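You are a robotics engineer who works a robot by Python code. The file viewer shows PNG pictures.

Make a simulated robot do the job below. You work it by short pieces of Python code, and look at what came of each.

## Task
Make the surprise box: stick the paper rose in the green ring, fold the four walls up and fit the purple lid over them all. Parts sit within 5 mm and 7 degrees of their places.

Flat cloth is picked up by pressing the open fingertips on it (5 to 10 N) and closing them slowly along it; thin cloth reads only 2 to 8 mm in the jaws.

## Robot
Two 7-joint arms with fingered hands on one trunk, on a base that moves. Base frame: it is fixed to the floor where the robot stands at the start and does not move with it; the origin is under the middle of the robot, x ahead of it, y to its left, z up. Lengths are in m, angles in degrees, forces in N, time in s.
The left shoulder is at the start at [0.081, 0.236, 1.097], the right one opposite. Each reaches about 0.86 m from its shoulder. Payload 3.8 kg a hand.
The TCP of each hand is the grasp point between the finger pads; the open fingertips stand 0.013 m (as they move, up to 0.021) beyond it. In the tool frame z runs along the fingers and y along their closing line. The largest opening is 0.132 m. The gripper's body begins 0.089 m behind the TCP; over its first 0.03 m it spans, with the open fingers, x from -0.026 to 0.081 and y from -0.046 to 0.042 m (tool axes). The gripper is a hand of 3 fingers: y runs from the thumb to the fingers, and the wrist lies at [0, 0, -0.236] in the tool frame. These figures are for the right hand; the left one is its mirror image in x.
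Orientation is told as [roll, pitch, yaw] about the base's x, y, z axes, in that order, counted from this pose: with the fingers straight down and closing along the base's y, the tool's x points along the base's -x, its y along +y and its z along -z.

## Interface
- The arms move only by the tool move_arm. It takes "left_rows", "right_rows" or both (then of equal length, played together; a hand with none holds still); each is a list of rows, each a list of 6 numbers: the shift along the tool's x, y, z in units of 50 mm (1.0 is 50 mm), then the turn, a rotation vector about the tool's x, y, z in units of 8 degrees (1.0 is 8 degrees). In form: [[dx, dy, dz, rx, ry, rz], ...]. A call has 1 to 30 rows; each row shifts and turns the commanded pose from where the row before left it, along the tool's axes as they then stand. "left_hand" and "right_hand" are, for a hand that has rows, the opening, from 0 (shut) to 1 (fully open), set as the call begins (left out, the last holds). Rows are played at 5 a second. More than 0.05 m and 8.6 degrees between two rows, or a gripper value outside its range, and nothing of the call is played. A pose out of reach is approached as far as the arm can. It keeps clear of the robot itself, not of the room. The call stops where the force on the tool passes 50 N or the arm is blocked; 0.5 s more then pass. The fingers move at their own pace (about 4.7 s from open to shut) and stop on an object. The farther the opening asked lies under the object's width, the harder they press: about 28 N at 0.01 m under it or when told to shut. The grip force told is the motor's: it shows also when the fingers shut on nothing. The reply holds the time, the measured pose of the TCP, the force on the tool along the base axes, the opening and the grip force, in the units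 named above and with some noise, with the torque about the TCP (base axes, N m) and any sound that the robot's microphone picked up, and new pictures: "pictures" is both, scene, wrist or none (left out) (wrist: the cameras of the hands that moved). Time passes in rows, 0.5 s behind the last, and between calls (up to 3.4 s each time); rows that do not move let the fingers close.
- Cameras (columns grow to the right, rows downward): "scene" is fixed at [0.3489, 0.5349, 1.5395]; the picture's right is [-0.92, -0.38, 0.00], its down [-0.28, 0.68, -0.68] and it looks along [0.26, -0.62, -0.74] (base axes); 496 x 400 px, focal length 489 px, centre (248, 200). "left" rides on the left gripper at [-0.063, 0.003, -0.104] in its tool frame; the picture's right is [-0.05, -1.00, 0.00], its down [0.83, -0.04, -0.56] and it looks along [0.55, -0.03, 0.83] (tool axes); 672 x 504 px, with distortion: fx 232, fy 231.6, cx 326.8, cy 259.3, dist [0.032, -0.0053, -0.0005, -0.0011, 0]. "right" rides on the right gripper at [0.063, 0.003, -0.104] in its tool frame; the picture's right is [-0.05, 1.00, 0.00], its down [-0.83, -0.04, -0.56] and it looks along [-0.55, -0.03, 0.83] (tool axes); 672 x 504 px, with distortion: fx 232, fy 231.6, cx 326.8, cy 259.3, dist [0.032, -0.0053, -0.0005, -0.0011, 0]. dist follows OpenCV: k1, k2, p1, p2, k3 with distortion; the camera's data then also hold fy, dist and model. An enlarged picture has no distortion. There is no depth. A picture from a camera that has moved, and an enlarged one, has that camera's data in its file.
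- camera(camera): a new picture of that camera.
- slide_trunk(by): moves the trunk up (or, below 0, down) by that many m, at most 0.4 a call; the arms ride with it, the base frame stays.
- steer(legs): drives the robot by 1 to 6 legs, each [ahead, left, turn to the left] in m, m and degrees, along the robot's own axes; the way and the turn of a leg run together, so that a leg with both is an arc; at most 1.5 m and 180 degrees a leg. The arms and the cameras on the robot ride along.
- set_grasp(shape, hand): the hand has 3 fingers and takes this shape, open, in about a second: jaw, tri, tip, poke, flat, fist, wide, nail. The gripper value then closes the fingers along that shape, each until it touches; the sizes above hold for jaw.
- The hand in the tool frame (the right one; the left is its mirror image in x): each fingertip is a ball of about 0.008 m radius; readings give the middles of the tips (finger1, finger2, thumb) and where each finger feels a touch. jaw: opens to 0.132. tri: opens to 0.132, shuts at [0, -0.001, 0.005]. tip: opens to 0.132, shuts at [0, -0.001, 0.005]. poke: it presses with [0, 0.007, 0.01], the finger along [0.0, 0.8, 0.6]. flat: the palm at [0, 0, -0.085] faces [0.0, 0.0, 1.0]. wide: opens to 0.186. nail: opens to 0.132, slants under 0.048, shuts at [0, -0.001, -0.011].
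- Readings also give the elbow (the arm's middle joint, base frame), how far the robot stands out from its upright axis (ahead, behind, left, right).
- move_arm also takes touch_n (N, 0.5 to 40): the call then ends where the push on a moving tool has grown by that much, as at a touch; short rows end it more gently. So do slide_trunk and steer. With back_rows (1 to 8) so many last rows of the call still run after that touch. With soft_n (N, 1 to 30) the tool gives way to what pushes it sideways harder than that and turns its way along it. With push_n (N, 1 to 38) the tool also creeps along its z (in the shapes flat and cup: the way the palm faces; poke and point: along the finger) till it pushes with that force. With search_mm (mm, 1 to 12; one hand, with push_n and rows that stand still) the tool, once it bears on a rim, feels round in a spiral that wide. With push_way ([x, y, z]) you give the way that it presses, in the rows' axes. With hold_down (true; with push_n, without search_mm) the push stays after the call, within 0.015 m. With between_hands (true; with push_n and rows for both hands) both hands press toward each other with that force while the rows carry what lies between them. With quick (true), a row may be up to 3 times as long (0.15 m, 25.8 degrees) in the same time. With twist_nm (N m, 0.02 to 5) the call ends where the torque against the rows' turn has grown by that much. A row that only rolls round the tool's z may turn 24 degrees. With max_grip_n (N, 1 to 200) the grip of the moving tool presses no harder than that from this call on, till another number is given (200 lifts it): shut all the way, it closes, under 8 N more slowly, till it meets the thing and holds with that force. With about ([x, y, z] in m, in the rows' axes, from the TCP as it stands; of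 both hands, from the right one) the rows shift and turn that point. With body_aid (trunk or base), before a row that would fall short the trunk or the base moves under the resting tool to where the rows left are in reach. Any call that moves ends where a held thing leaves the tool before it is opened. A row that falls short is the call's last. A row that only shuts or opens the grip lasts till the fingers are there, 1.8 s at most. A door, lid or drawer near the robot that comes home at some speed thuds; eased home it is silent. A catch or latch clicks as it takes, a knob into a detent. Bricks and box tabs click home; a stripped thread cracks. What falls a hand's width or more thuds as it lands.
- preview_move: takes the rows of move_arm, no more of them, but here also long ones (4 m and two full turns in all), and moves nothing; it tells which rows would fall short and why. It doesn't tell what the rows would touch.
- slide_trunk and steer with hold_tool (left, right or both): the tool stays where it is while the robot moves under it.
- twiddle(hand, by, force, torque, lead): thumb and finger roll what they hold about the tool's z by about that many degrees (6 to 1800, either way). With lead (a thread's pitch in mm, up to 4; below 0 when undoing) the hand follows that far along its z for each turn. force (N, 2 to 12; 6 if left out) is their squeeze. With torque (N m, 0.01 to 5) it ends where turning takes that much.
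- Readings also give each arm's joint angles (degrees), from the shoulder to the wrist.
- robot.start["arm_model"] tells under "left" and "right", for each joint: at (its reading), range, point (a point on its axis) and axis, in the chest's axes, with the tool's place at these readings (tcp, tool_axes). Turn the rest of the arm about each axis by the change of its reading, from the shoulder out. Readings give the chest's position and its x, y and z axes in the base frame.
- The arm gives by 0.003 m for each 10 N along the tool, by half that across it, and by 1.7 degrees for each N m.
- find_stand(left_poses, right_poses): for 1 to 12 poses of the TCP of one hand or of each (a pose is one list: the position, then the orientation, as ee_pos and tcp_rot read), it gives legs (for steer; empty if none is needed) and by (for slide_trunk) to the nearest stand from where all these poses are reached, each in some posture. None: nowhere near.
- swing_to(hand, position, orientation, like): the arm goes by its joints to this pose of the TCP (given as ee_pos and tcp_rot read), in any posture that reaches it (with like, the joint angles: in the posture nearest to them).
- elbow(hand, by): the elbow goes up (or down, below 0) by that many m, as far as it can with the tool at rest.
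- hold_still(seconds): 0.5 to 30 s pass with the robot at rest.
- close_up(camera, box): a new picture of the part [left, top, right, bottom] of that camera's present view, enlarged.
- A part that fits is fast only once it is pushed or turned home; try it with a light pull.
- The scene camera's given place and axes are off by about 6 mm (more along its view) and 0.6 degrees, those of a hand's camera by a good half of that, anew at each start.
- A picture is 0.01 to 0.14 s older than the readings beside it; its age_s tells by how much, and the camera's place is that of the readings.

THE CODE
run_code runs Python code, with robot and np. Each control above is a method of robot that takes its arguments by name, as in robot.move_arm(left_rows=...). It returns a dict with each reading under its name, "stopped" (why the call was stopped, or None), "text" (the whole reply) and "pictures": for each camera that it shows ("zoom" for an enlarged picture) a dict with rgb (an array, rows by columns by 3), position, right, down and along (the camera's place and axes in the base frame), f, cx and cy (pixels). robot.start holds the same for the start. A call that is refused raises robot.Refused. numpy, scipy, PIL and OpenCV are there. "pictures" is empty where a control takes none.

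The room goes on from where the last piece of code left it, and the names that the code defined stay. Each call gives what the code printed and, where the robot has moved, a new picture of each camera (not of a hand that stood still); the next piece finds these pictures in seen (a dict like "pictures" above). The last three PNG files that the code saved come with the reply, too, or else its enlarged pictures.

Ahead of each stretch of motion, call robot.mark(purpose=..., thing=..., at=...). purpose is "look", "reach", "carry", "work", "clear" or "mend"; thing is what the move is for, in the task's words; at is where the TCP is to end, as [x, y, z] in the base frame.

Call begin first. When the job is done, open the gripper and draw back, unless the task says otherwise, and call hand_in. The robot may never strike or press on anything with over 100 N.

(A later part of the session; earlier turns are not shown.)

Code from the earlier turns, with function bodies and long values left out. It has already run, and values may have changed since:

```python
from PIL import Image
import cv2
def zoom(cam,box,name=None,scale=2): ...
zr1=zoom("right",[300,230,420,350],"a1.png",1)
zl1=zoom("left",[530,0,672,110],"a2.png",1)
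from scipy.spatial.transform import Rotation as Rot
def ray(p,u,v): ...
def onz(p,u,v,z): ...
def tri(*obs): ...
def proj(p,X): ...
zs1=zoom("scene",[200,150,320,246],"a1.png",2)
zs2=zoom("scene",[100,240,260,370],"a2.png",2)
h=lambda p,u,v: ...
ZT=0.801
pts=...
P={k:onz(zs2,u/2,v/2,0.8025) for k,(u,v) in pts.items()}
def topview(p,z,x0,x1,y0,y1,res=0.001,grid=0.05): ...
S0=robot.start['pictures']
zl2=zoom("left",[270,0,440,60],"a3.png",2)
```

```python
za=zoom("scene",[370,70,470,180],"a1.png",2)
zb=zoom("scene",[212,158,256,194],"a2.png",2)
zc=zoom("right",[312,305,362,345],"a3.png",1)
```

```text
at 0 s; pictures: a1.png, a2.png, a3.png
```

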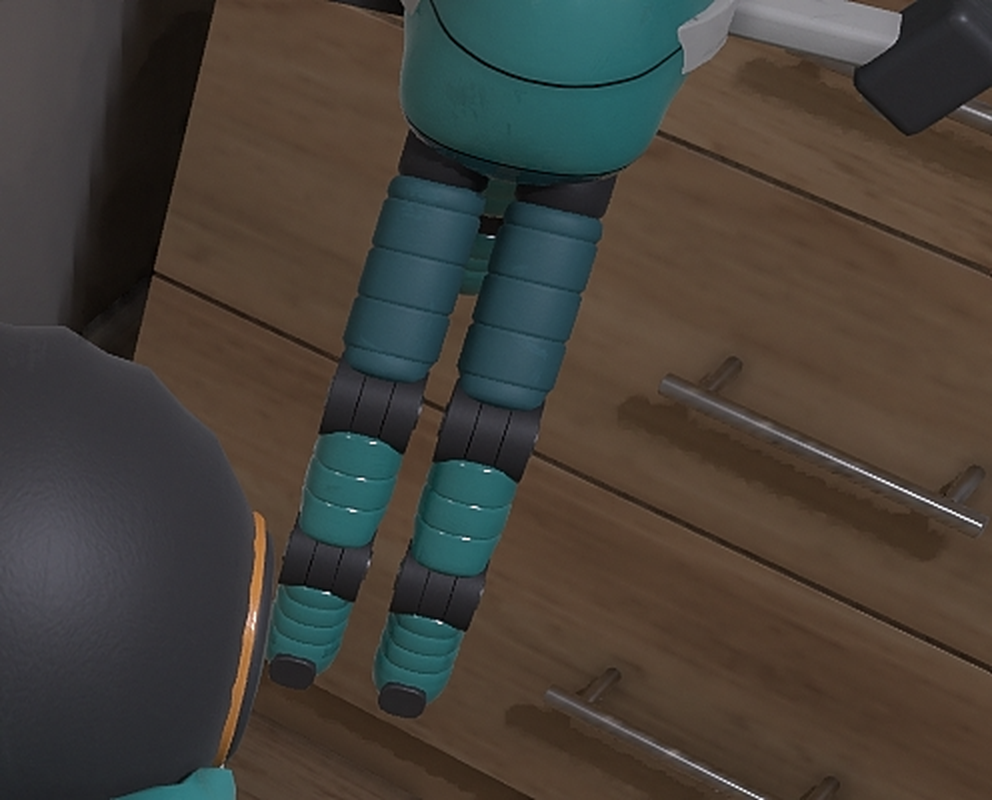

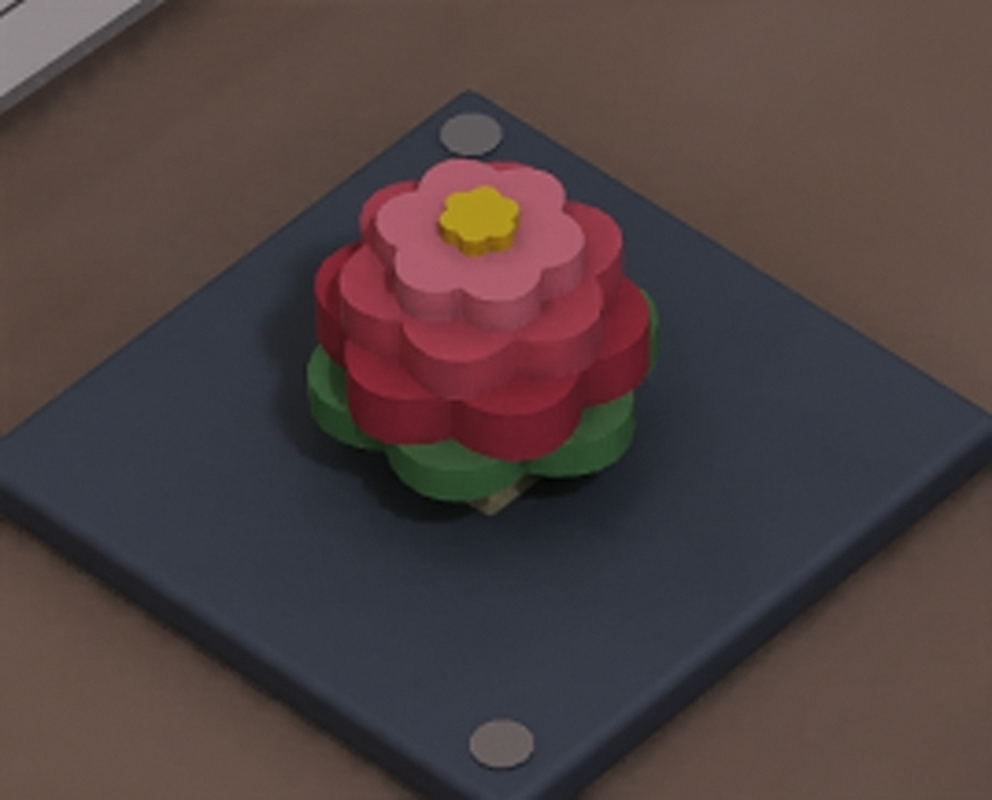

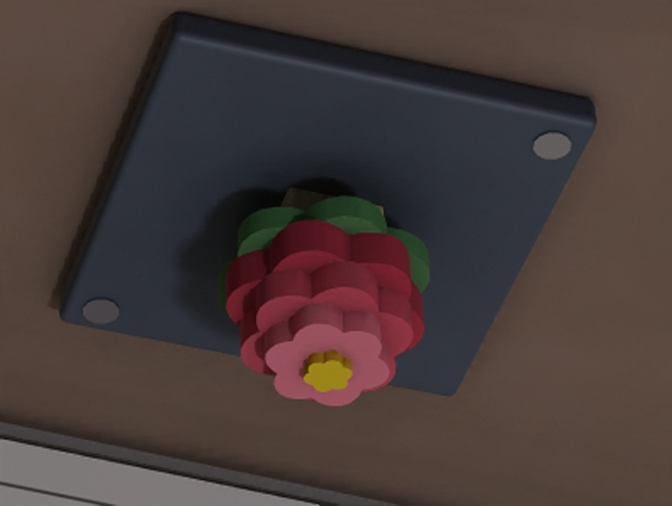

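```python
zrose_s,zrose_r=zb,zc
zi=zoom("scene",[92,80,126,107],"a1.png",2)
a=topview(zrose_s,0.834,0.635,0.685,-0.157,-0.107,res=0.0001,grid=0)
b=topview(zrose_r,0.834,0.635,0.685,-0.157,-0.107,res=0.0001,grid=0)
c=topview(zrose_s,0.8075,0.635,0.685,-0.157,-0.107,res=0.0001,grid=0)
d=topview(zrose_r,0.8075,0.635,0.685,-0.157,-0.107,res=0.0001,grid=0)
g=lambda x:(255*(x/255.)**0.6).astype('u1')
Image.fromarray(g(np.vstack([np.hstack([a,b]),np.hstack([c,d])]))).save('a2.png')
```

```text
at 0 s; pictures: a1.png, a2.png
```

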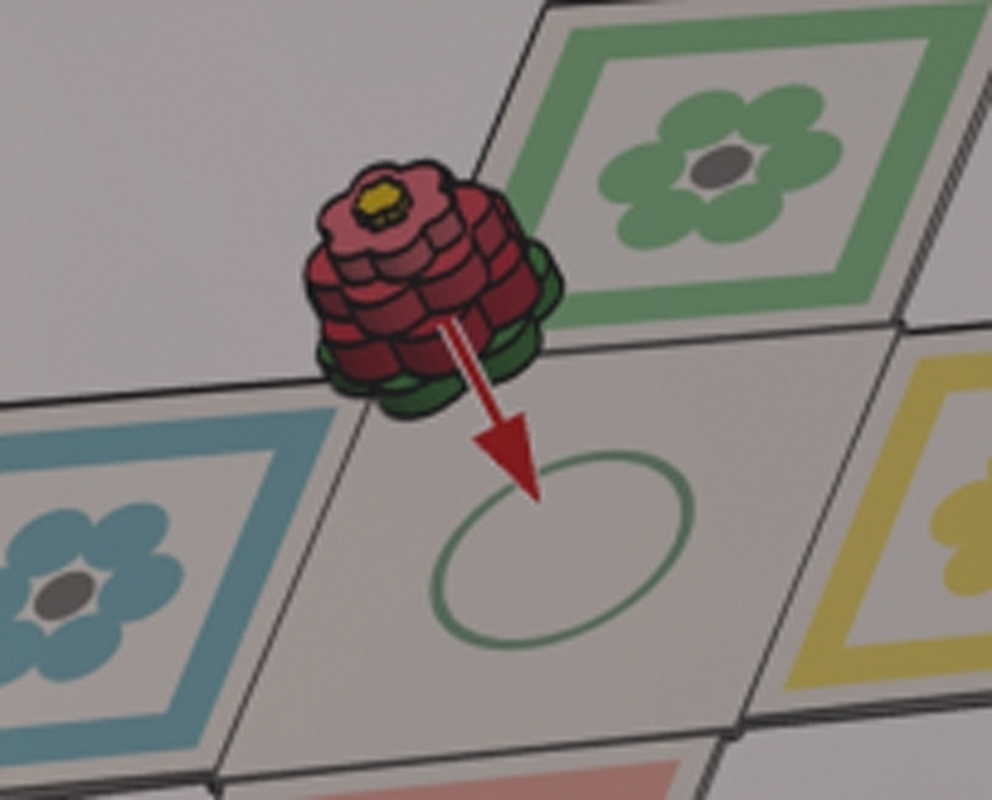

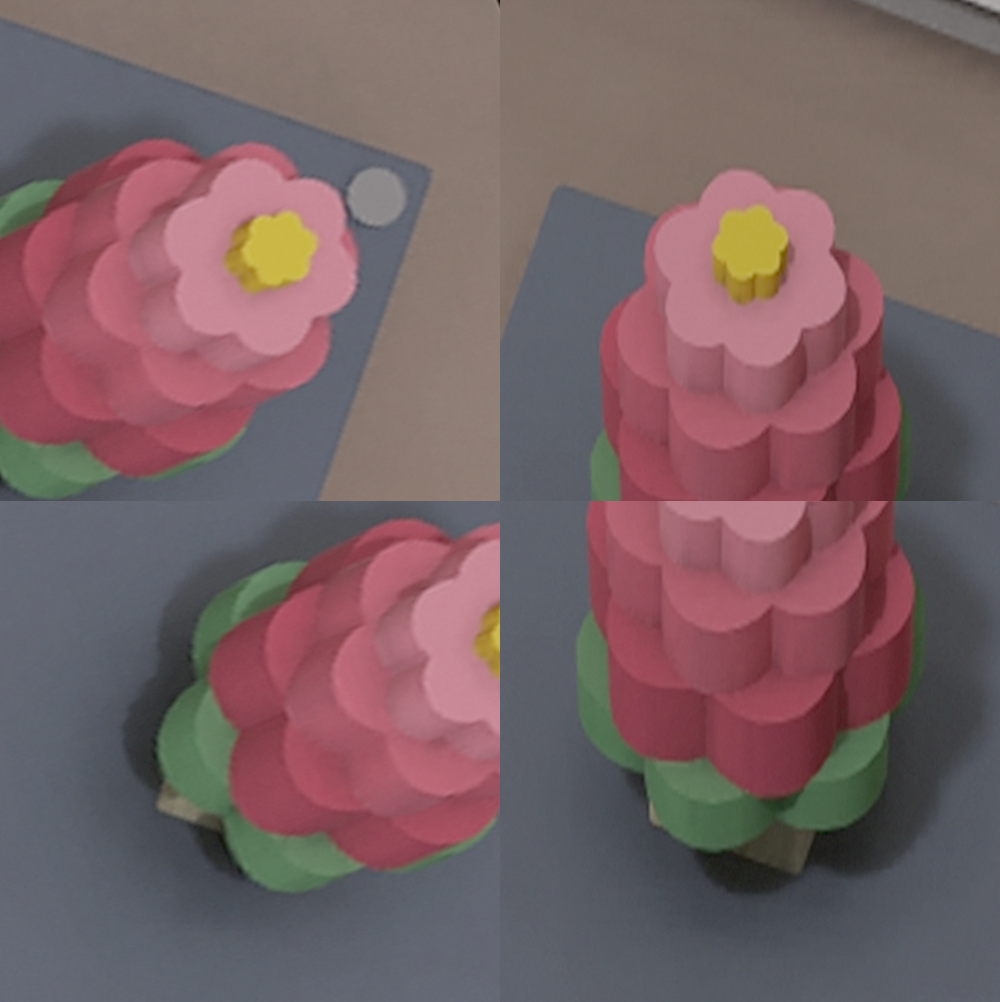

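```python
ex=np.array([528,-55])/2/80; ey=np.array([158,-390])/2/80
X,Y=np.meshgrid(np.arange(-25,25,0.1),np.arange(25,-25,-0.1))
U=386/2+X*ex[0]+Y*ey[0]-.5;V=210/2+X*ex[1]+Y*ey[1]-.5
Image.fromarray(g(cv2.remap(zi['rgb'],U.astype('f4'),V.astype('f4'),cv2.INTER_CUBIC))).save('a1.png')
R0=np.diag([-1.,1,-1])
def rpy2R(r): return Rot.from_euler('xyz',r,degrees=True).as_matrix()@R0
def R2rpy(R): return Rot.from_matrix(R@R0.T).as_euler('xyz',degrees=True)
# finger joints from right camera (side discs of the joints)
st=robot.start
Rr=rpy2R(st['right_tcp_rot']);pr=np.array(st['right_ee_pos'])
def toolpt(p,u,v,x,R=Rr,t=pr):
    o,d=ray(p,u,v);o=R.T@(o-t);d=R.T@d;return o+d*(x-o[0])/d[0]
for n,u,v,x in [('th j2',129,306,.0105),('th j3',150,255,.0095),('f j2',521,264,.0225),('f j3',493,216,.0215),('th j1',135,492,.011),('f j1',500,455,.023)]:
    print(n,toolpt(S0['right'],u,v,x))
za=zoom("scene",[380,0,496,110],"a2.png",2)
```

```text
th j2 [ 0.0105 -0.0626 -0.0456]
th j3 [ 0.0095 -0.0779 -0.0117]
f j2 [ 0.0225  0.0582 -0.0472]
f j3 [ 0.0215  0.071  -0.0123]
th j1 [ 0.011  -0.029  -0.0903]
f j1 [ 0.023   0.0262 -0.0901]
at 0 s; pictures: a1.png, a2.png
```

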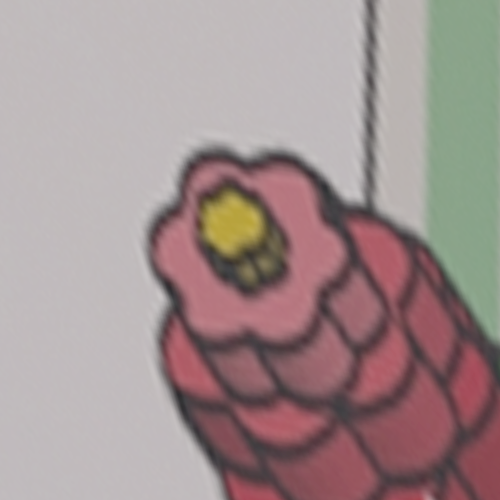

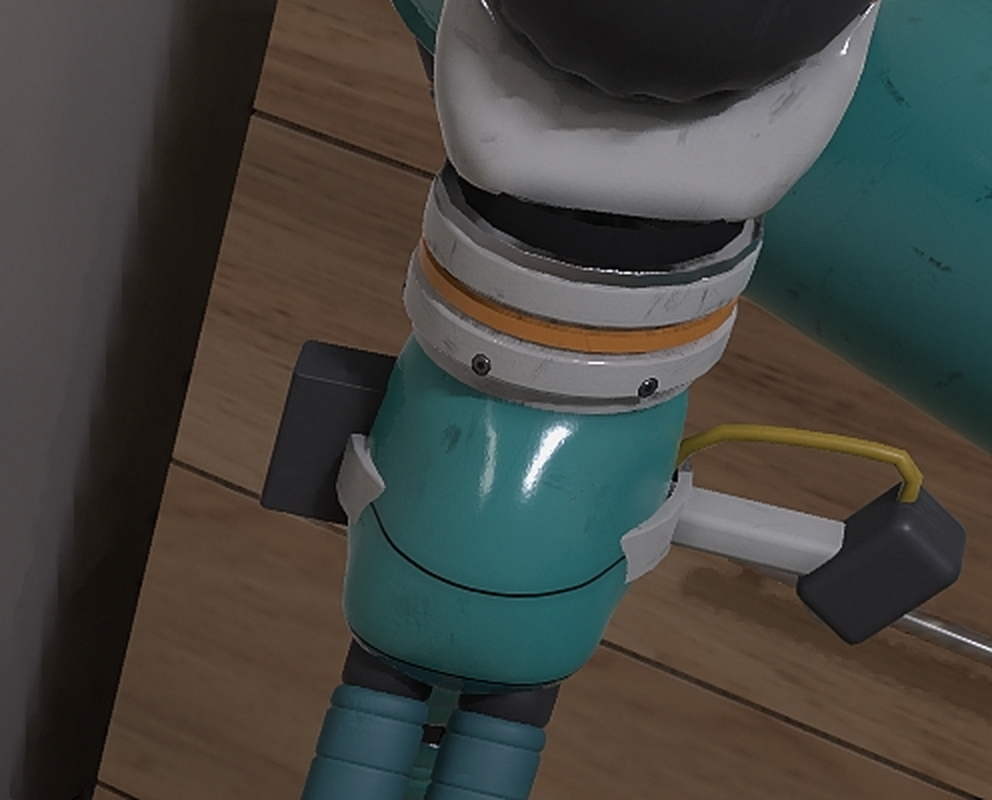

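```python
from scipy.optimize import least_squares
AM=robot.start['arm_model']
def fk(side,q,cp,cR):
    m=AM[side];R=np.eye(3);t=np.zeros(3);pts=[]
    for i in range(7):
        a=np.array(m['axis'][i]);p=np.array(m['point'][i]);pts.append(cp+cR@(R@p+t))
        Ri=Rot.from_rotvec(a/np.linalg.norm(a)*np.radians(q[i]-m['at'][i])).as_matrix()
        t=t+R@(p-Ri@p);R=R@Ri
    return cp+cR@(R@np.array(m['tcp'])+t),cR@R@np.array(m['tool_axes']).T,np.array(pts)
cR0=np.array(st['chest axes']).T;cp0=np.array(st['chest position'])
print(fk('left',st['left_joint angles'],cp0,cR0)[:2])
def chest(x,y,psi):
    Z=Rot.from_euler('z',psi,degrees=True).as_matrix();return np.array([x,y,0])+Z@cp0,Z@cR0
def ik(side,p,R,q0,cp,cR):
    rg=np.array(AM[side]['range']);q0=np.clip(q0,rg[:,0]+1.1,rg[:,1]-1.1)
    def f(q):
        a,B,_=fk(side,q,cp,cR)
        return np.r_[(a-p)*1000,Rot.from_matrix(B@R.T).as_rotvec()*200,(q-q0)*0.01]
    s=least_squares(f,q0,bounds=(rg[:,0]+1,rg[:,1]-1),max_nfev=60);return s.x,np.linalg.norm(s.fun[:6])
def dirv(a): return np.array([np.cos(np.radians(a)),np.sin(np.radians(a)),0])
UP=np.array([0,0,1.])
def RL(head,pitch): return rpy2R([0,-(90-pitch),head])
C=np.array([0.629,0.1746,0.801]);AB=46.4;AR=136.4;AG=-43.6;AY=-133.6
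ROSE=np.array([0.6588,-0.1321,0.8075]);LID=np.array([0.5327,-0.0839,0.801])
Rp=[(ROSE+UP*.1,rpy2R([0,0,-19])),(ROSE+UP*.016,rpy2R([0,0,-19])),(C+UP*.018,rpy2R([0,0,-43.6])),(C+UP*.12,rpy2R([0,0,-43.6])),(LID+UP*.016,rpy2R([0,0,-11]))]
Lp=[(C+dirv(AB)*.09+UP*.13,RL(AY,40)),(C+dirv(AB)*.03+UP*.03,RL(AY,40)),(C+dirv(AB)*.03+UP*.1,RL(AY,20)),(C+dirv(AB)*.1+UP*.1,RL(AY,20)),(C+dirv(90)*.14+UP*.1,RL(-90,20)),(C+dirv(AR)*.08+UP*.04,RL(AG,15)),(C+dirv(AR)*.025+UP*.03,RL(AG,15))]
for stand in [(0.2,0.17,-10),(0.22,0.22,-19),(0.25,0.25,-25),(0.27,0.3,-30)]:
    cp,cR=chest(*stand);print(stand)
    for side,PP in (('right',Rp),('left',Lp)):
        q=np.array(st[side+'_joint angles'])
        for p,R in PP:
            q,e=ik(side,p,R,q,cp,cR);print(' ',side,np.round(q),round(e,1),fk(side,q,cp,cR)[2][3])
print(robot.find_stand(left_poses=[list(p)+list(R2rpy(R)) for p,R in Lp],right_poses=[list(p)+list(R2rpy(R)) for p,R in Rp])['text'])
```

```text
(array([0.3961, 0.1899, 0.9972]), array([[-1.    , -0.0005, -0.0001],
       [-0.0005,  1.    , -0.0002],
       [ 0.0001, -0.0002, -1.    ]]))
(0.2, 0.17, -10)
  right [  91.   66.  -49.  105.   89. -103.  -23.] 0.0 [ 0.4434 -0.3289  1.0782]
  right [ 83.  64. -53. 105.  81. -95. -24.] 0.0 [ 0.4354 -0.33    1.0403]
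  right [  96.   20.  -61.   94.   72. -102.   33.] 0.0 [ 0.5477 -0.1082  1.0019]
  right [ 105.   21.  -54.   94.   82. -110.   36.] 0.0 [ 0.5607 -0.0992  1.0583]
  right [ 75.  69. -50. 134.  81. -96. -10.] 0.0 [ 0.401  -0.3513  1.0289]
  left [  70.   46.  -12.   84.  -71.  114. -161.] 0.0 [0.5857 0.51   0.9522]
  left [  60.   40.  -17.   91.  -80.  104. -164.] 0.0 [0.5499 0.5035 0.8936]
  left [  60.   38.  -10.   84.  -63.  107. -162.] 0.0 [0.5522 0.4922 0.8902]
  left [  65.   42.  -11.   70.  -61.  114. -171.] 2.3 [0.5717 0.5032 0.923 ]
  left [  24.   37.   26.  118.  -73.   91. -142.] 0.0 [0.3774 0.5791 0.8258]
  left [ -13.    2.    0.  143. -119.   45. -145.] 25.9 [0.1241 0.4383 0.8128]
  left [  -4.  -14.   -0.  143. -138.   60. -141.] 2.9 [0.1628 0.3406 0.7952]
(0.22, 0.22, -19)
  right [  95.   60.  -52.   98.   88. -103.  -32.] 0.0 [ 0.4135 -0.2903  1.0789]
  right [ 87.  58. -56.  98.  81. -95. -33.] 0.0 [ 0.4059 -0.2904  1.0397]
  right [  96.   18.  -62.   96.   72. -102.   28.] 0.0 [ 0.5217 -0.099   0.9998]
  right [ 106.   19.  -54.   96.   82. -111.   30.] 0.0 [ 0.5363 -0.0912  1.0566]
  right [ 76.  66. -51. 129.  80. -96. -21.] 0.0 [ 0.3507 -0.3195  1.025 ]
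  left [  59.   48.   -2.   98.  -71.  111. -150.] 0.0 [0.6235 0.5339 0.9221]
  left [  50.   40.   -9.  103.  -82.  102. -155.] 0.0 [0.5828 0.5258 0.8675]
  left [  50.   37.   -1.   97.  -66.  103. -154.] 0.0 [0.5799 0.5148 0.8598]
  left [  53.   42.    2.   85.  -64.  111. -161.] 0.0 [0.5961 0.5288 0.883 ]
  left [  15.   27.   36.  131.  -78.   92. -136.] 0.0 [0.3952 0.5826 0.801 ]
  left [ -29.  -21.   -5.  143. -113.   46. -171.] 34.9 [0.1072 0.3846 0.8737]
  left [ -17.  -22.   -7.  143. -138.   48. -151.] 14.6 [0.1502 0.3671 0.8378]
(0.25, 0.25, -25)
  right [  96.   58.  -53.   97.   87. -103.  -37.] 0.0 [ 0.4015 -0.27    1.079 ]
  right [ 89.  56. -57.  97.  80. -95. -38.] 0.0 [ 0.3939 -0.2694  1.0392]
  right [  98.   19.  -65.  100.   75. -101.   27.] 0.0 [ 0.519  -0.0993  1.0076]
  right [ 107.   19.  -56.  100.   85. -109.   30.] 0.0 [ 0.5329 -0.0932  1.0652]
  right [ 80.  67. -55. 128.  81. -94. -27.] 0.0 [ 0.328  -0.3015  1.0395]
  left [  51.   45.    7.  110.  -72.  111. -141.] 0.0 [0.6567 0.5386 0.8933]
  left [  42.   38.   -2.  113.  -86.  102. -148.] 0.0 [0.6081 0.5321 0.842 ]
  left [  42.   34.    6.  109.  -70.  102. -147.] 0.0 [0.6014 0.5203 0.8326]
  left [  43.   39.   11.   99.  -65.  109. -154.] 0.0 [0.6163 0.5402 0.8522]
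  left [   9.   19.   42.  141.  -79.   94. -133.] 0.0 [0.404  0.5807 0.7898]
  left [ -37.   -4.  -23.  143. -115.   15. -171.] 35.7 [0.138  0.5186 0.9054]
  left [ -30.  -22.  -18.  143. -137.   34. -158.] 18.7 [0.151  0.4128 0.88  ]
(0.27, 0.3, -30)
  right [  97.   57.  -54.   91.   87. -102.  -46.] 0.0 [ 0.3822 -0.2278  1.0824]
  right [ 90.  55. -58.  91.  81. -94. -47.] 0.0 [ 0.3756 -0.2267  1.0427]
  right [  95.   21.  -63.  105.   73. -103.   22.] 0.0 [ 0.496  -0.0862  0.9943]
  right [ 104.   21.  -54.  104.   85. -111.   25.] 0.0 [ 0.514  -0.0806  1.0521]
  right [ 77.  68. -51. 124.  81. -95. -38.] 0.0 [ 0.2899 -0.2573  1.0324]
  left [  49.   45.    7.  116.  -74.  105. -134.] 0.0 [0.6923 0.5597 0.8867]
  left [  40.   37.   -4.  118.  -89.   97. -142.] 0.0 [0.644  0.5538 0.8375]
  left [  39.   33.    5.  114.  -73.   96. -143.] 0.0 [0.6305 0.5442 0.8245]
  left [  39.   38.   12.  106.  -67.  102. -150.] 0.0 [0.6418 0.5683 0.8409]
  left [ -30.   74.   24.  143.  -41.   24. -171.] 13.8 [0.5151 0.7959 1.0552]
  left [ -45.  -12.  -35.  143. -129.   12. -171.] 24.0 [0.1468 0.5287 0.9407]
  left [ -35.  -22.  -31.  143. -158.   26. -146.] 7.9 [0.1709 0.4697 0.8985]
legs: [[0.225, 0.3, 0.0]]
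by: 0.0
at 0 s; pictures: scene
```

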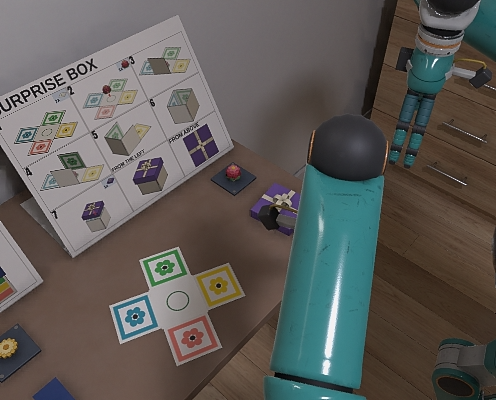

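```python
from scipy.spatial.transform import Slerp
def rows_between(poses):
    rows=[]
    for (p0,Ra),(p1,Rb) in zip(poses[:-1],poses[1:]):
        rows.append([float(v) for v in np.r_[Ra.T@(p1-p0)/0.05,np.degrees(Rot.from_matrix(Ra.T@Rb).as_rotvec())/8]])
    return rows
def pose(r,s): return np.array(r[s+'_ee_pos'],float),rpy2R(r[s+'_tcp_rot'])
def torob(stand,PP):
    Z=Rot.from_euler('z',stand[2],degrees=True).as_matrix()
    return [(Z.T@(p-np.array([stand[0],stand[1],0])),Z.T@R) for p,R in PP]
def Lplan(turn,H):
    ab=AB+turn;hd=ab-180;B=C+UP*H
    return [(B+dirv(ab)*.09+UP*.07,RL(hd,40)),(B+dirv(ab)*.03-UP*.028,RL(hd,40)),(B+dirv(ab)*.028+UP*.035,RL(hd,25)),(B+dirv(ab)*.08+UP*.035,RL(hd,25)),
       (B+dirv(105)*.10+UP*.035,RL(-75,20)),(B+dirv(AR)*.07-UP*.025,RL(AG,12)),(B+dirv(AR)*.028-UP*.028,RL(AG,12)),(C+dirv(AR)*.028+UP*.035,RL(AG,12))]
for stand in [(0.14,0.06,0),(0.14,0.12,0),(0.14,0.12,-15)]:
  for turn in (0,30):
    cp,cR=chest(*stand);print(stand,turn)
    PP=Lplan(turn,0.08)
    q=np.array(st['left_joint angles'])
    for p,R in PP:
        q,e=ik('left',p,R,q,cp,cR);print(' ',np.round(q),round(e,1),fk('left',q,cp,cR)[2][3])
    r=robot.preview_move(left_rows=rows_between([pose(st,'left')]+torob(stand,PP)));print(r['text'])
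print(r.keys())
```

```text
(0.14, 0.06, 0) 0
  [  85.   50.  -27.   65.  -68.  114. -171.] 43.2 [0.4969 0.4493 1.0229]
  [  72.   39.  -19.   73.  -81.  114. -171.] 32.0 [0.4758 0.4231 0.9393]
  [  77.   42.  -21.   65.  -62.  114. -171.] 27.3 [0.4857 0.4294 0.9636]
  [  78.   45.  -21.   60.  -63.  114. -171.] 53.7 [0.4856 0.4418 0.9777]
  [  31.   42.   19.  112.  -76.   82. -140.] 0.0 [0.2873 0.5077 0.8478]
  [   9.   12.   15.  136. -112.   60. -132.] 0.0 [0.1427 0.375  0.7731]
  [  15.   10.   11.  132. -119.   60. -130.] 0.0 [0.1756 0.3563 0.7649]
  [  14.    9.   10.  130. -118.   58. -134.] 0.0 [0.1673 0.354  0.7653]
left hand would fall short: row 1, 2, 3, 4, 5 (row 1: joint 6, 7 at its end (1 is at the shoulder); short by 0.014 m and 12.0 degrees; another posture of the arm reaches the last pose; with body_aid the robot looks for a place from which the rows are in reach)
left fingertips at the last pose, as now bent (base frame): [[0.524, 0.182, 0.846], [0.52, 0.185, 0.823], [0.419, 0.076, 0.835]]
(0.14, 0.06, 0) 30
  [  67.   60.  -15.   85.  -65.   98. -155.] 0.0 [0.4284 0.523  0.9916]
  [  60.   53.  -20.   91.  -73.   88. -157.] 0.0 [0.4153 0.5044 0.9373]
  [  59.   51.  -13.   87.  -61.   90. -158.] 0.0 [0.414 0.501 0.931]
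  [  59.   54.  -11.   79.  -59.   96. -164.] 0.0 [0.4125 0.5115 0.9437]
  [  28.   53.   13.  112.  -68.   71. -143.] 0.0 [0.2749 0.5483 0.8863]
  [   7.   21.   10.  136. -112.   51. -128.] 0.0 [0.1382 0.4211 0.7886]
  [  14.   18.    6.  132. -119.   52. -125.] 0.0 [0.1743 0.3999 0.7758]
  [  13.   18.    5.  130. -117.   50. -129.] 0.0 [0.1665 0.3984 0.776 ]
every row is in reach
left fingertips at the last pose, as now bent (base frame): [[0.524, 0.182, 0.846], [0.52, 0.185, 0.823], [0.419, 0.077, 0.835]]
(0.14, 0.12, 0) 0
  [  89.   42.  -27.   61.  -72.  114. -171.] 28.9 [0.5157 0.467  1.0192]
  [  75.   31.  -18.   70.  -86.  114. -171.] 20.8 [0.49   0.4372 0.9327]
  [  80.   34.  -20.   61.  -68.  114. -171.] 15.5 [0.5018 0.4426 0.9579]
  [  81.   37.  -20.   57.  -68.  114. -171.] 40.2 [0.5025 0.4597 0.9723]
  [  35.   34.   16.  118.  -86.   83. -132.] 0.0 [0.306  0.5244 0.8221]
  [  11.    4.    6.  138. -126.   61. -130.] 0.0 [0.147  0.3843 0.7645]
  [  16.    1.    3.  133. -132.   61. -129.] 0.0 [0.1784 0.3631 0.76  ]
  [  15.    1.    2.  131. -130.   58. -132.] 0.0 [0.1696 0.3644 0.7608]
left hand would fall short: row 1, 2, 3, 4, 5 (row 1: joint 6, 7 at its end (1 is at the shoulder); short by 0.01 m and 8.0 degrees; another posture of the arm reaches the last pose; with body_aid the robot looks for a place from which the rows are in reach)
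left fingertips at the last pose, as now bent (base frame): [[0.524, 0.122, 0.846], [0.52, 0.125, 0.823], [0.419, 0.016, 0.835]]
(0.14, 0.12, 0) 30
  [  69.   50.  -11.   89.  -73.  100. -147.] 0.0 [0.451  0.5411 0.9601]
  [  61.   43.  -18.   93.  -83.   90. -150.] 0.0 [0.4321 0.5174 0.9064]
  [  60.   41.  -10.   90.  -71.   91. -151.] 0.0 [0.43   0.5127 0.9001]
  [  60.   44.   -7.   84.  -68.   96. -156.] 0.0 [0.4266 0.5301 0.9117]
  [  33.   40.   11.  118.  -82.   76. -133.] 0.0 [0.2995 0.5554 0.8418]
  [  10.    9.    3.  138. -126.   57. -126.] 0.0 [0.1469 0.4118 0.7677]
  [  16.    6.    0.  133. -132.   57. -125.] 0.0 [0.18   0.3887 0.7611]
  [  15.    6.   -0.  131. -130.   54. -128.] 0.0 [0.1714 0.3904 0.7619]
every row is in reach
left fingertips at the last pose, as now bent (base frame): [[0.524, 0.122, 0.846], [0.52, 0.125, 0.823], [0.419, 0.017, 0.835]]
(0.14, 0.12, -15) 0
  [  72.   61.  -17.   73.  -63.  114. -171.] 6.4 [0.5497 0.4831 1.008 ]
  [  59.   47.   -8.   82.  -77.  112. -171.] 0.0 [0.5197 0.4576 0.9179]
  [  62.   48.   -6.   75.  -62.  114. -168.] 0.0 [0.5293 0.4551 0.9307]
  [  64.   54.  -10.   69.  -60.  114. -171.] 18.2 [0.5344 0.4735 0.9569]
  [  18.   32.   38.  127.  -82.   87. -132.] 0.0 [0.3114 0.5077 0.8122]
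  [ -11.   43.    1.  143. -145.   18.  -88.] 6.1 [0.1923 0.5852 0.8836]
  [  -1.   38.   -2.  141. -150.   29.  -86.] 0.0 [0.2248 0.5504 0.8411]
  [  -1.   37.   -3.  139. -150.   25.  -87.] 0.0 [0.2202 0.5499 0.8413]
left hand would fall short: row 4, 6 (row 4: joint 6, 7 at its end (1 is at the shoulder); short by 0.025 m and 0.0 degrees; another posture of the arm reaches the last pose; with body_aid the robot looks for a place from which the rows are in reach)
left fingertips at the last pose, as now bent (base frame): [[0.474, 0.254, 0.846], [0.47, 0.256, 0.823], [0.4, 0.125, 0.835]]
(0.14, 0.12, -15) 30
  [  47.   52.   19.  102.  -75.  108. -139.] 0.0 [0.4747 0.5182 0.9145]
  [  40.   43.   10.  106.  -87.   99. -145.] 0.0 [0.4421 0.4935 0.8616]
  [  41.   41.   18.  104.  -75.   99. -144.] 0.0 [0.444  0.4834 0.8561]
  [  40.   44.   22.   98.  -72.  104. -149.] 0.0 [0.4416 0.5028 0.8681]
  [  20.   29.   40.  127.  -83.   90. -132.] 0.0 [0.316  0.4949 0.8054]
  [ -11.   43.    2.  143. -145.   18.  -88.] 6.1 [0.1923 0.5852 0.8836]
  [  -1.   38.   -2.  141. -150.   29.  -86.] 0.0 [0.2248 0.5503 0.8411]
  [  -1.   37.   -3.  139. -150.   25.  -88.] 0.0 [0.2202 0.5498 0.8413]
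left hand would fall short: row 6 (row 6: joint 4, 7 at its end (1 is at the shoulder); short by 0.007 m and 3.0 degrees; another posture of the arm reaches the last pose; with body_aid the robot looks for a place from which the rows are in reach)
left fingertips at the last pose, as now bent (base frame): [[0.474, 0.254, 0.846], [0.47, 0.256, 0.823], [0.4, 0.125, 0.835]]
dict_keys(['stopped', 'text', 'left hand would fall short', 'left fingertips at the last pose, as now bent (base frame)', 'pictures'])
at 0 s; pictures: scene
```

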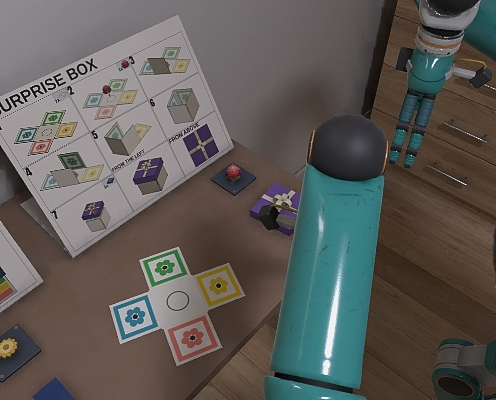

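```python
def dense(poses,blend=0.45):
    R00=poses[0][1]
    V=np.array([np.r_[p,Rot.from_matrix(R@R00.T).as_rotvec()] for p,R in poses])
    out=[V[0]]
    def line(a,b): return [a+(b-a)*t for t in np.linspace(0,1,30)[1:]]
    for i in range(1,len(V)-1):
        la=np.linalg.norm(V[i,:3]-V[i-1,:3])+1e-9;lb=np.linalg.norm(V[i+1,:3]-V[i,:3])+1e-9;d=blend*min(la,lb)
        a=V[i]+(V[i-1]-V[i])*d/la;b=V[i]+(V[i+1]-V[i])*d/lb
        out+=line(out[-1],a)
        out+=[(1-t)**2*a+2*t*(1-t)*V[i]+t*t*b for t in np.linspace(0,1,20)[1:]]
    out+=line(out[-1],V[-1])
    return np.array(out),R00
def path(poses,v=0.16,w=32,n=None,blend=0.45):
    V,R00=dense(poses,blend);D=np.diff(V,axis=0)
    dt=np.maximum(np.linalg.norm(D[:,:3],axis=1)/v,np.degrees(np.linalg.norm(D[:,3:],axis=1))/w)+1e-9
    T=np.r_[0,np.cumsum(dt)]
    if n is None: n=int(np.ceil(T[-1]*5))+2
    k=np.arange(n);wt=np.minimum(1,np.minimum((k+1)/2.5,(n-k)/3.2));s=np.r_[0,np.cumsum(wt)]/wt.sum()*T[-1]
    W=np.stack([np.interp(s,T,V[:,j]) for j in range(6)],1)
    return [(x[:3],Rot.from_rotvec(x[3:]).as_matrix()@R00) for x in W]
last=dict(robot.start)
def show(r,sides=('left','right')):
    print('t',r.get('t'),'stopped:',r['stopped'])
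    for s in sides:
        print(s,r[s+'_ee_pos'],r[s+'_tcp_rot'],'F',r[s+'_wrist_force'],'M',r[s+'_moment'],'w',r[s+'_width'],'g',r[s+'_gripper_force'],'\n   tips',r[s+'_fingertips'],'q',r[s+'_joint angles'],'el',r[s+'_elbow'])
    for k in r:
        if k not in robot.start: print('  ',k,':',r[k])
def plan(L=None,Rr=None,v=0.16,w=32,n=None,pre=0,post=0,blend=0.45):
    a={};S=[(s,[pose(last,s)]+list(P)) for s,P in (('left',L),('right',Rr)) if P is not None]
    if n is None: n=max(len(path(P,v,w,None,blend))-1 for s,P in S)
    for s,P in S: a[s+'_rows']=[[0.]*6]*pre+rows_between(path(P,v,w,n,blend))+[[0.]*6]*post
    return a
def move(**kw):
    global last
    r=robot.move_arm(**kw);last={**last,**r};show(r,[s for s in('left','right') if s+'_rows' in kw]);return r
def go(L=None,Rr=None,v=0.16,w=32,n=None,pre=0,post=0,blend=0.45,**kw):
    a=plan(L,Rr,v,w,n,pre,post,blend)
    t=robot.preview_move(**a)['text']
    if 'every row is in reach' not in t: raise Exception(t)
    return move(**a,**kw)
RZ=lambda y:rpy2R([0,0,y])
H=0.07;B=C+UP*H;e=dirv(AR)
Lp=[(C+e*.19+UP*.09,RL(AG,30)),(B+e*.07+UP*.005,RL(AG,40)),(B+e*.03-UP*.028,RL(AG,40)),(B+e*.028+UP*.035,RL(AG,20)),(B+e*.07+UP*.035,RL(AG,15)),(B+e*.07-UP*.028,RL(AG,12)),(B+e*.028-UP*.028,RL(AG,12)),(C+e*.028+UP*.035,RL(AG,12)),(C+e*.16+UP*.08,RL(AG,20))]
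Rp=[(ROSE+UP*.1,RZ(-19)),(ROSE+UP*.016,RZ(-19)),(C+UP*.018,RZ(AG)),(B+UP*.018,RZ(AB)),(C+UP*.018,RZ(AG)),(C+UP*.12,RZ(AG)),(LID+UP*.016,RZ(-11)),(C+UP*.12,RZ(AG))]
for stand in [(0.10,0.07,15),(0.10,0.08,10)]:
    cp,cR=chest(*stand);print(stand)
    for side,PP in (('right',Rp),('left',Lp)):
        q=np.array(st[side+'_joint angles'])
        for p,R in PP:
            q,er=ik(side,p,R,q,cp,cR);print(' ',side,np.round(q),round(er,1),fk(side,q,cp,cR)[2][3])
        print(robot.preview_move(**{side+'_rows':rows_between([pose(st,side)]+torob(stand,PP))})['text'])
```

```text
(0.1, 0.07, 15)
  right [ 81.  84. -44. 105.  94. -97. -14.] 0.0 [ 0.4732 -0.3633  1.1048]
  right [ 73.  81. -48. 106.  87. -88. -14.] 0.0 [ 0.4714 -0.3648  1.0731]
  right [ 95.  35. -59.  84.  75. -98.  35.] 0.0 [ 0.555  -0.1133  1.0229]
  right [ 103.   37.  -59.   85.   83. -101.  -54.] 0.0 [ 0.5625 -0.1117  1.0704]
  right [  92.   33.  -54.   84.   71. -101.   34.] 0.0 [ 0.5504 -0.1098  1.0065]
  right [ 101.   34.  -49.   84.   78. -110.   35.] 0.0 [ 0.5602 -0.0996  1.06  ]
  right [ 67.  82. -45. 133.  84. -89.   3.] 0.0 [ 0.4611 -0.3741  1.0631]
  right [ 104.   36.  -54.   84.   82. -106.   36.] 0.0 [ 0.5625 -0.1056  1.077 ]
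every row is in reach
right fingertips at the last pose, as now bent (base frame): [[0.595, 0.013, 0.915], [0.608, -0.007, 0.915], [0.474, -0.075, 0.916]]
  left [  55.   93.  -48.  138. -119.   16.  -71.] 0.0 [0.1333 0.6426 1.093 ]
  left [  78.   65.  -56.  125. -121.   45.  -66.] 0.0 [0.2754 0.5924 1.0237]
  left [  78.   56.  -59.  117. -126.   45.  -66.] 0.0 [0.3035 0.5643 0.9944]
  left [  66.   58.  -48.  122. -137.   30.  -64.] 0.0 [0.2603 0.5786 0.9618]
  left [  56.   64.  -44.  127. -139.   21.  -64.] 0.0 [0.2105 0.6002 0.9593]
  left [  49.   59.  -47.  119. -145.   11.  -69.] 0.0 [0.1922 0.5845 0.9187]
  left [  54.   52.  -48.  114. -146.   14.  -70.] 0.0 [0.2259 0.5604 0.9031]
  left [  53.   52.  -49.  113. -146.   13.  -70.] 0.0 [0.2248 0.559  0.9006]
  left [  46.   82.  -43.  134. -138.   10.  -63.] 0.0 [0.1389 0.6369 1.0277]
every row is in reach
left fingertips at the last pose, as now bent (base frame): [[0.522, 0.131, 0.89], [0.517, 0.138, 0.867], [0.392, 0.058, 0.879]]
(0.1, 0.08, 10)
  right [  85.   76.  -46.  101.   91. -100.  -16.] 0.0 [ 0.4649 -0.3536  1.0911]
  right [ 78.  74. -50. 101.  84. -91. -17.] 0.0 [ 0.4603 -0.3558  1.0571]
  right [ 97.  29. -59.  79.  74. -98.  31.] 0.0 [ 0.5354 -0.1075  1.022 ]
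  right [ 105.   32.  -59.   80.   82. -101.  -58.] 0.0 [ 0.5434 -0.1067  1.0709]
  right [  94.   27.  -54.   79.   69. -102.   30.] 0.0 [ 0.5308 -0.1035  1.0061]
  right [ 103.   28.  -49.   79.   76. -110.   31.] 0.0 [ 0.5407 -0.0941  1.0603]
  right [ 68.  73. -43. 129.  81. -95.  -1.] 0.0 [ 0.4431 -0.3683  1.0309]
  right [ 104.   29.  -51.   79.   78. -109.   32.] 0.0 [ 0.5419 -0.0969  1.0673]
every row is in reach
right fingertips at the last pose, as now bent (base frame): [[0.59, 0.055, 0.915], [0.604, 0.036, 0.915], [0.477, -0.043, 0.916]]
  left [  40.   99.  -36.  142. -138.   13.  -51.] 0.0 [0.1503 0.6498 1.114 ]
  left [  72.   69.  -51.  130. -125.   46.  -61.] 0.0 [0.2914 0.6029 1.0217]
  left [  72.   60.  -55.  122. -130.   47.  -62.] 0.0 [0.3191 0.5746 0.9894]
  left [  59.   61.  -43.  127. -142.   32.  -59.] 0.0 [0.2741 0.5887 0.9573]
  left [  48.   66.  -37.  131. -146.   23.  -59.] 0.0 [0.2218 0.6099 0.9547]
  left [  40.   60.  -39.  123. -153.   13.  -64.] 0.0 [0.1991 0.5925 0.9111]
  left [  47.   54.  -42.  118. -153.   16.  -65.] 0.0 [0.234  0.5689 0.8952]
  left [  46.   53.  -42.  118. -153.   16.  -65.] 0.0 [0.2325 0.5673 0.8924]
  left [  31.   83.  -29.  137. -146.   12.  -56.] 0.0 [0.146  0.6457 1.0231]
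left hand would fall short: row 1 (row 1: joint 4 at its end (1 is at the shoulder); short by 0.057 m and 38.0 degrees; another posture of the arm reaches the last pose; with body_aid the robot looks for a place from which the rows are in reach)
left fingertips at the last pose, as now bent (base frame): [[0.506, 0.167, 0.89], [0.501, 0.173, 0.867], [0.383, 0.082, 0.879]]
at 0 s; pictures: scene
```

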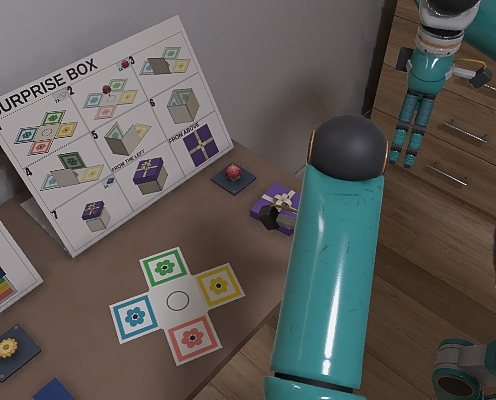

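```python
robot.mark(purpose="reach",thing="paper rose",at=[0.659,-0.132,0.823])
r=robot.steer(legs=[[0.095,0.018,17]]);last={**last,**r};print(r['text'])
```

```text
t: 1.7
left_ee_pos: [0.4117, 0.3322, 0.9981]
left_tcp_rot: [0.0, 0.0, 17.3]
left_wrist_force: [0.8, 0.7, 1.0]
left_moment: [-0.02, 0.05, 0.01]
left_width: 0.1321
left_gripper_force: 0.0
left_shape: jaw
left_fingertips: [[-0.0127, 0.074, 0.0049], [0.012, 0.0737, 0.005], [0.0003, -0.0751, 0.0047]]
left_joint angles: [95.5, 68.6, -36.9, 123.5, -73.6, 112.8, -9.9]
left_elbow: [0.2616, 0.5601, 1.1096]
right_ee_pos: [0.4595, 0.0036, 1.0294]
right_tcp_rot: [0.0, -0.1, 17.2]
right_wrist_force: [0.4, -0.6, 0.0]
right_moment: [0.01, 0.01, 0.0]
right_width: 0.1321
right_gripper_force: 0.1
right_shape: jaw
right_fingertips: [[0.0124, 0.0747, 0.0047], [-0.0122, 0.0737, 0.0058], [0.0005, -0.0751, 0.0031]]
right_joint angles: [105.0, 59.4, -37.3, 127.8, 114.6, -114.4, 8.1]
right_elbow: [0.5509, -0.248, 1.1301]
trunk travel left (down, up): [-0.394, 0.088]
robot x, y, heading: [0.0885, 0.0296, 17.2]
stands out: [0.484, 0.28, 0.527, 0.478]
chest position: [0.1236, 0.0425, 1.0939]
chest axes: [[0.8679, 0.2691, -0.4175], [-0.2962, 0.9551, -0.0002], [0.3987, 0.1238, 0.9087]]
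at 2 s; pictures: scene, right, left
```

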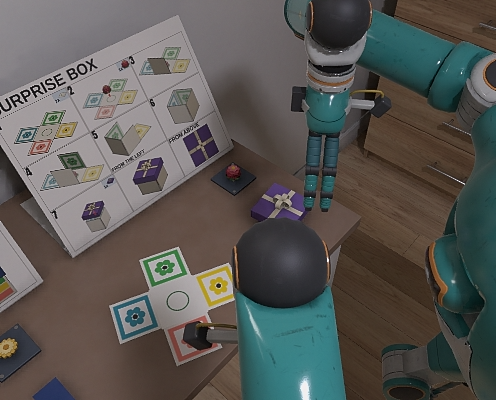

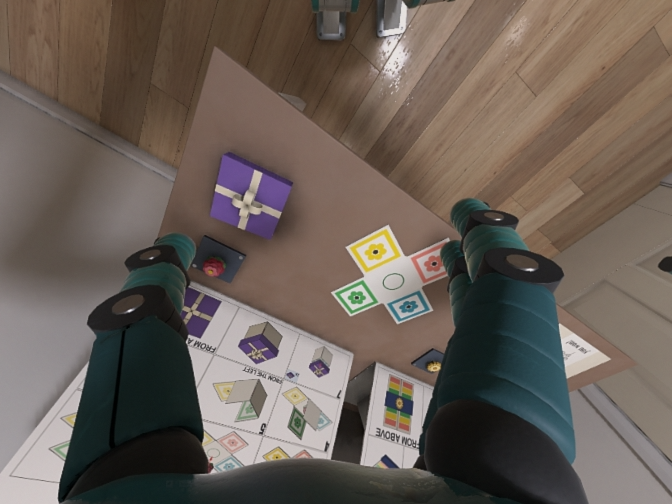

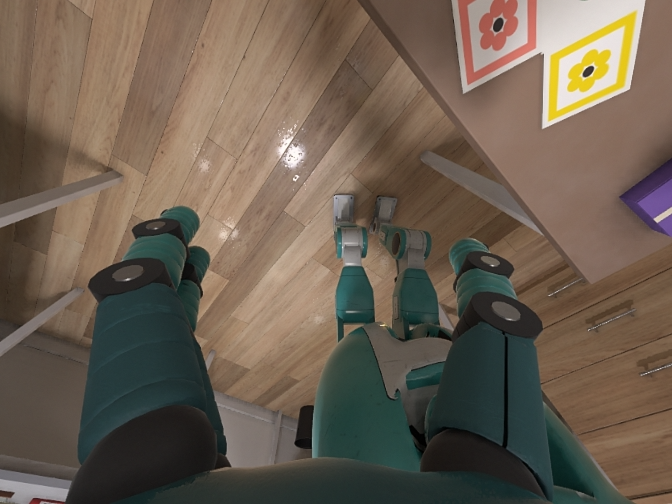

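```python
st1=dict(last)
zr2=zoom("right",[165,140,325,290],"a1.png",2)
zr3=zoom("right",[320,220,460,328],"a2.png",2)
zl3=zoom("left",[445,0,660,140],"a3.png",2)
zs3=zoom("scene",[235,150,345,235])
```

```text
at 2 s; pictures: a1.png, a2.png, a3.png
```

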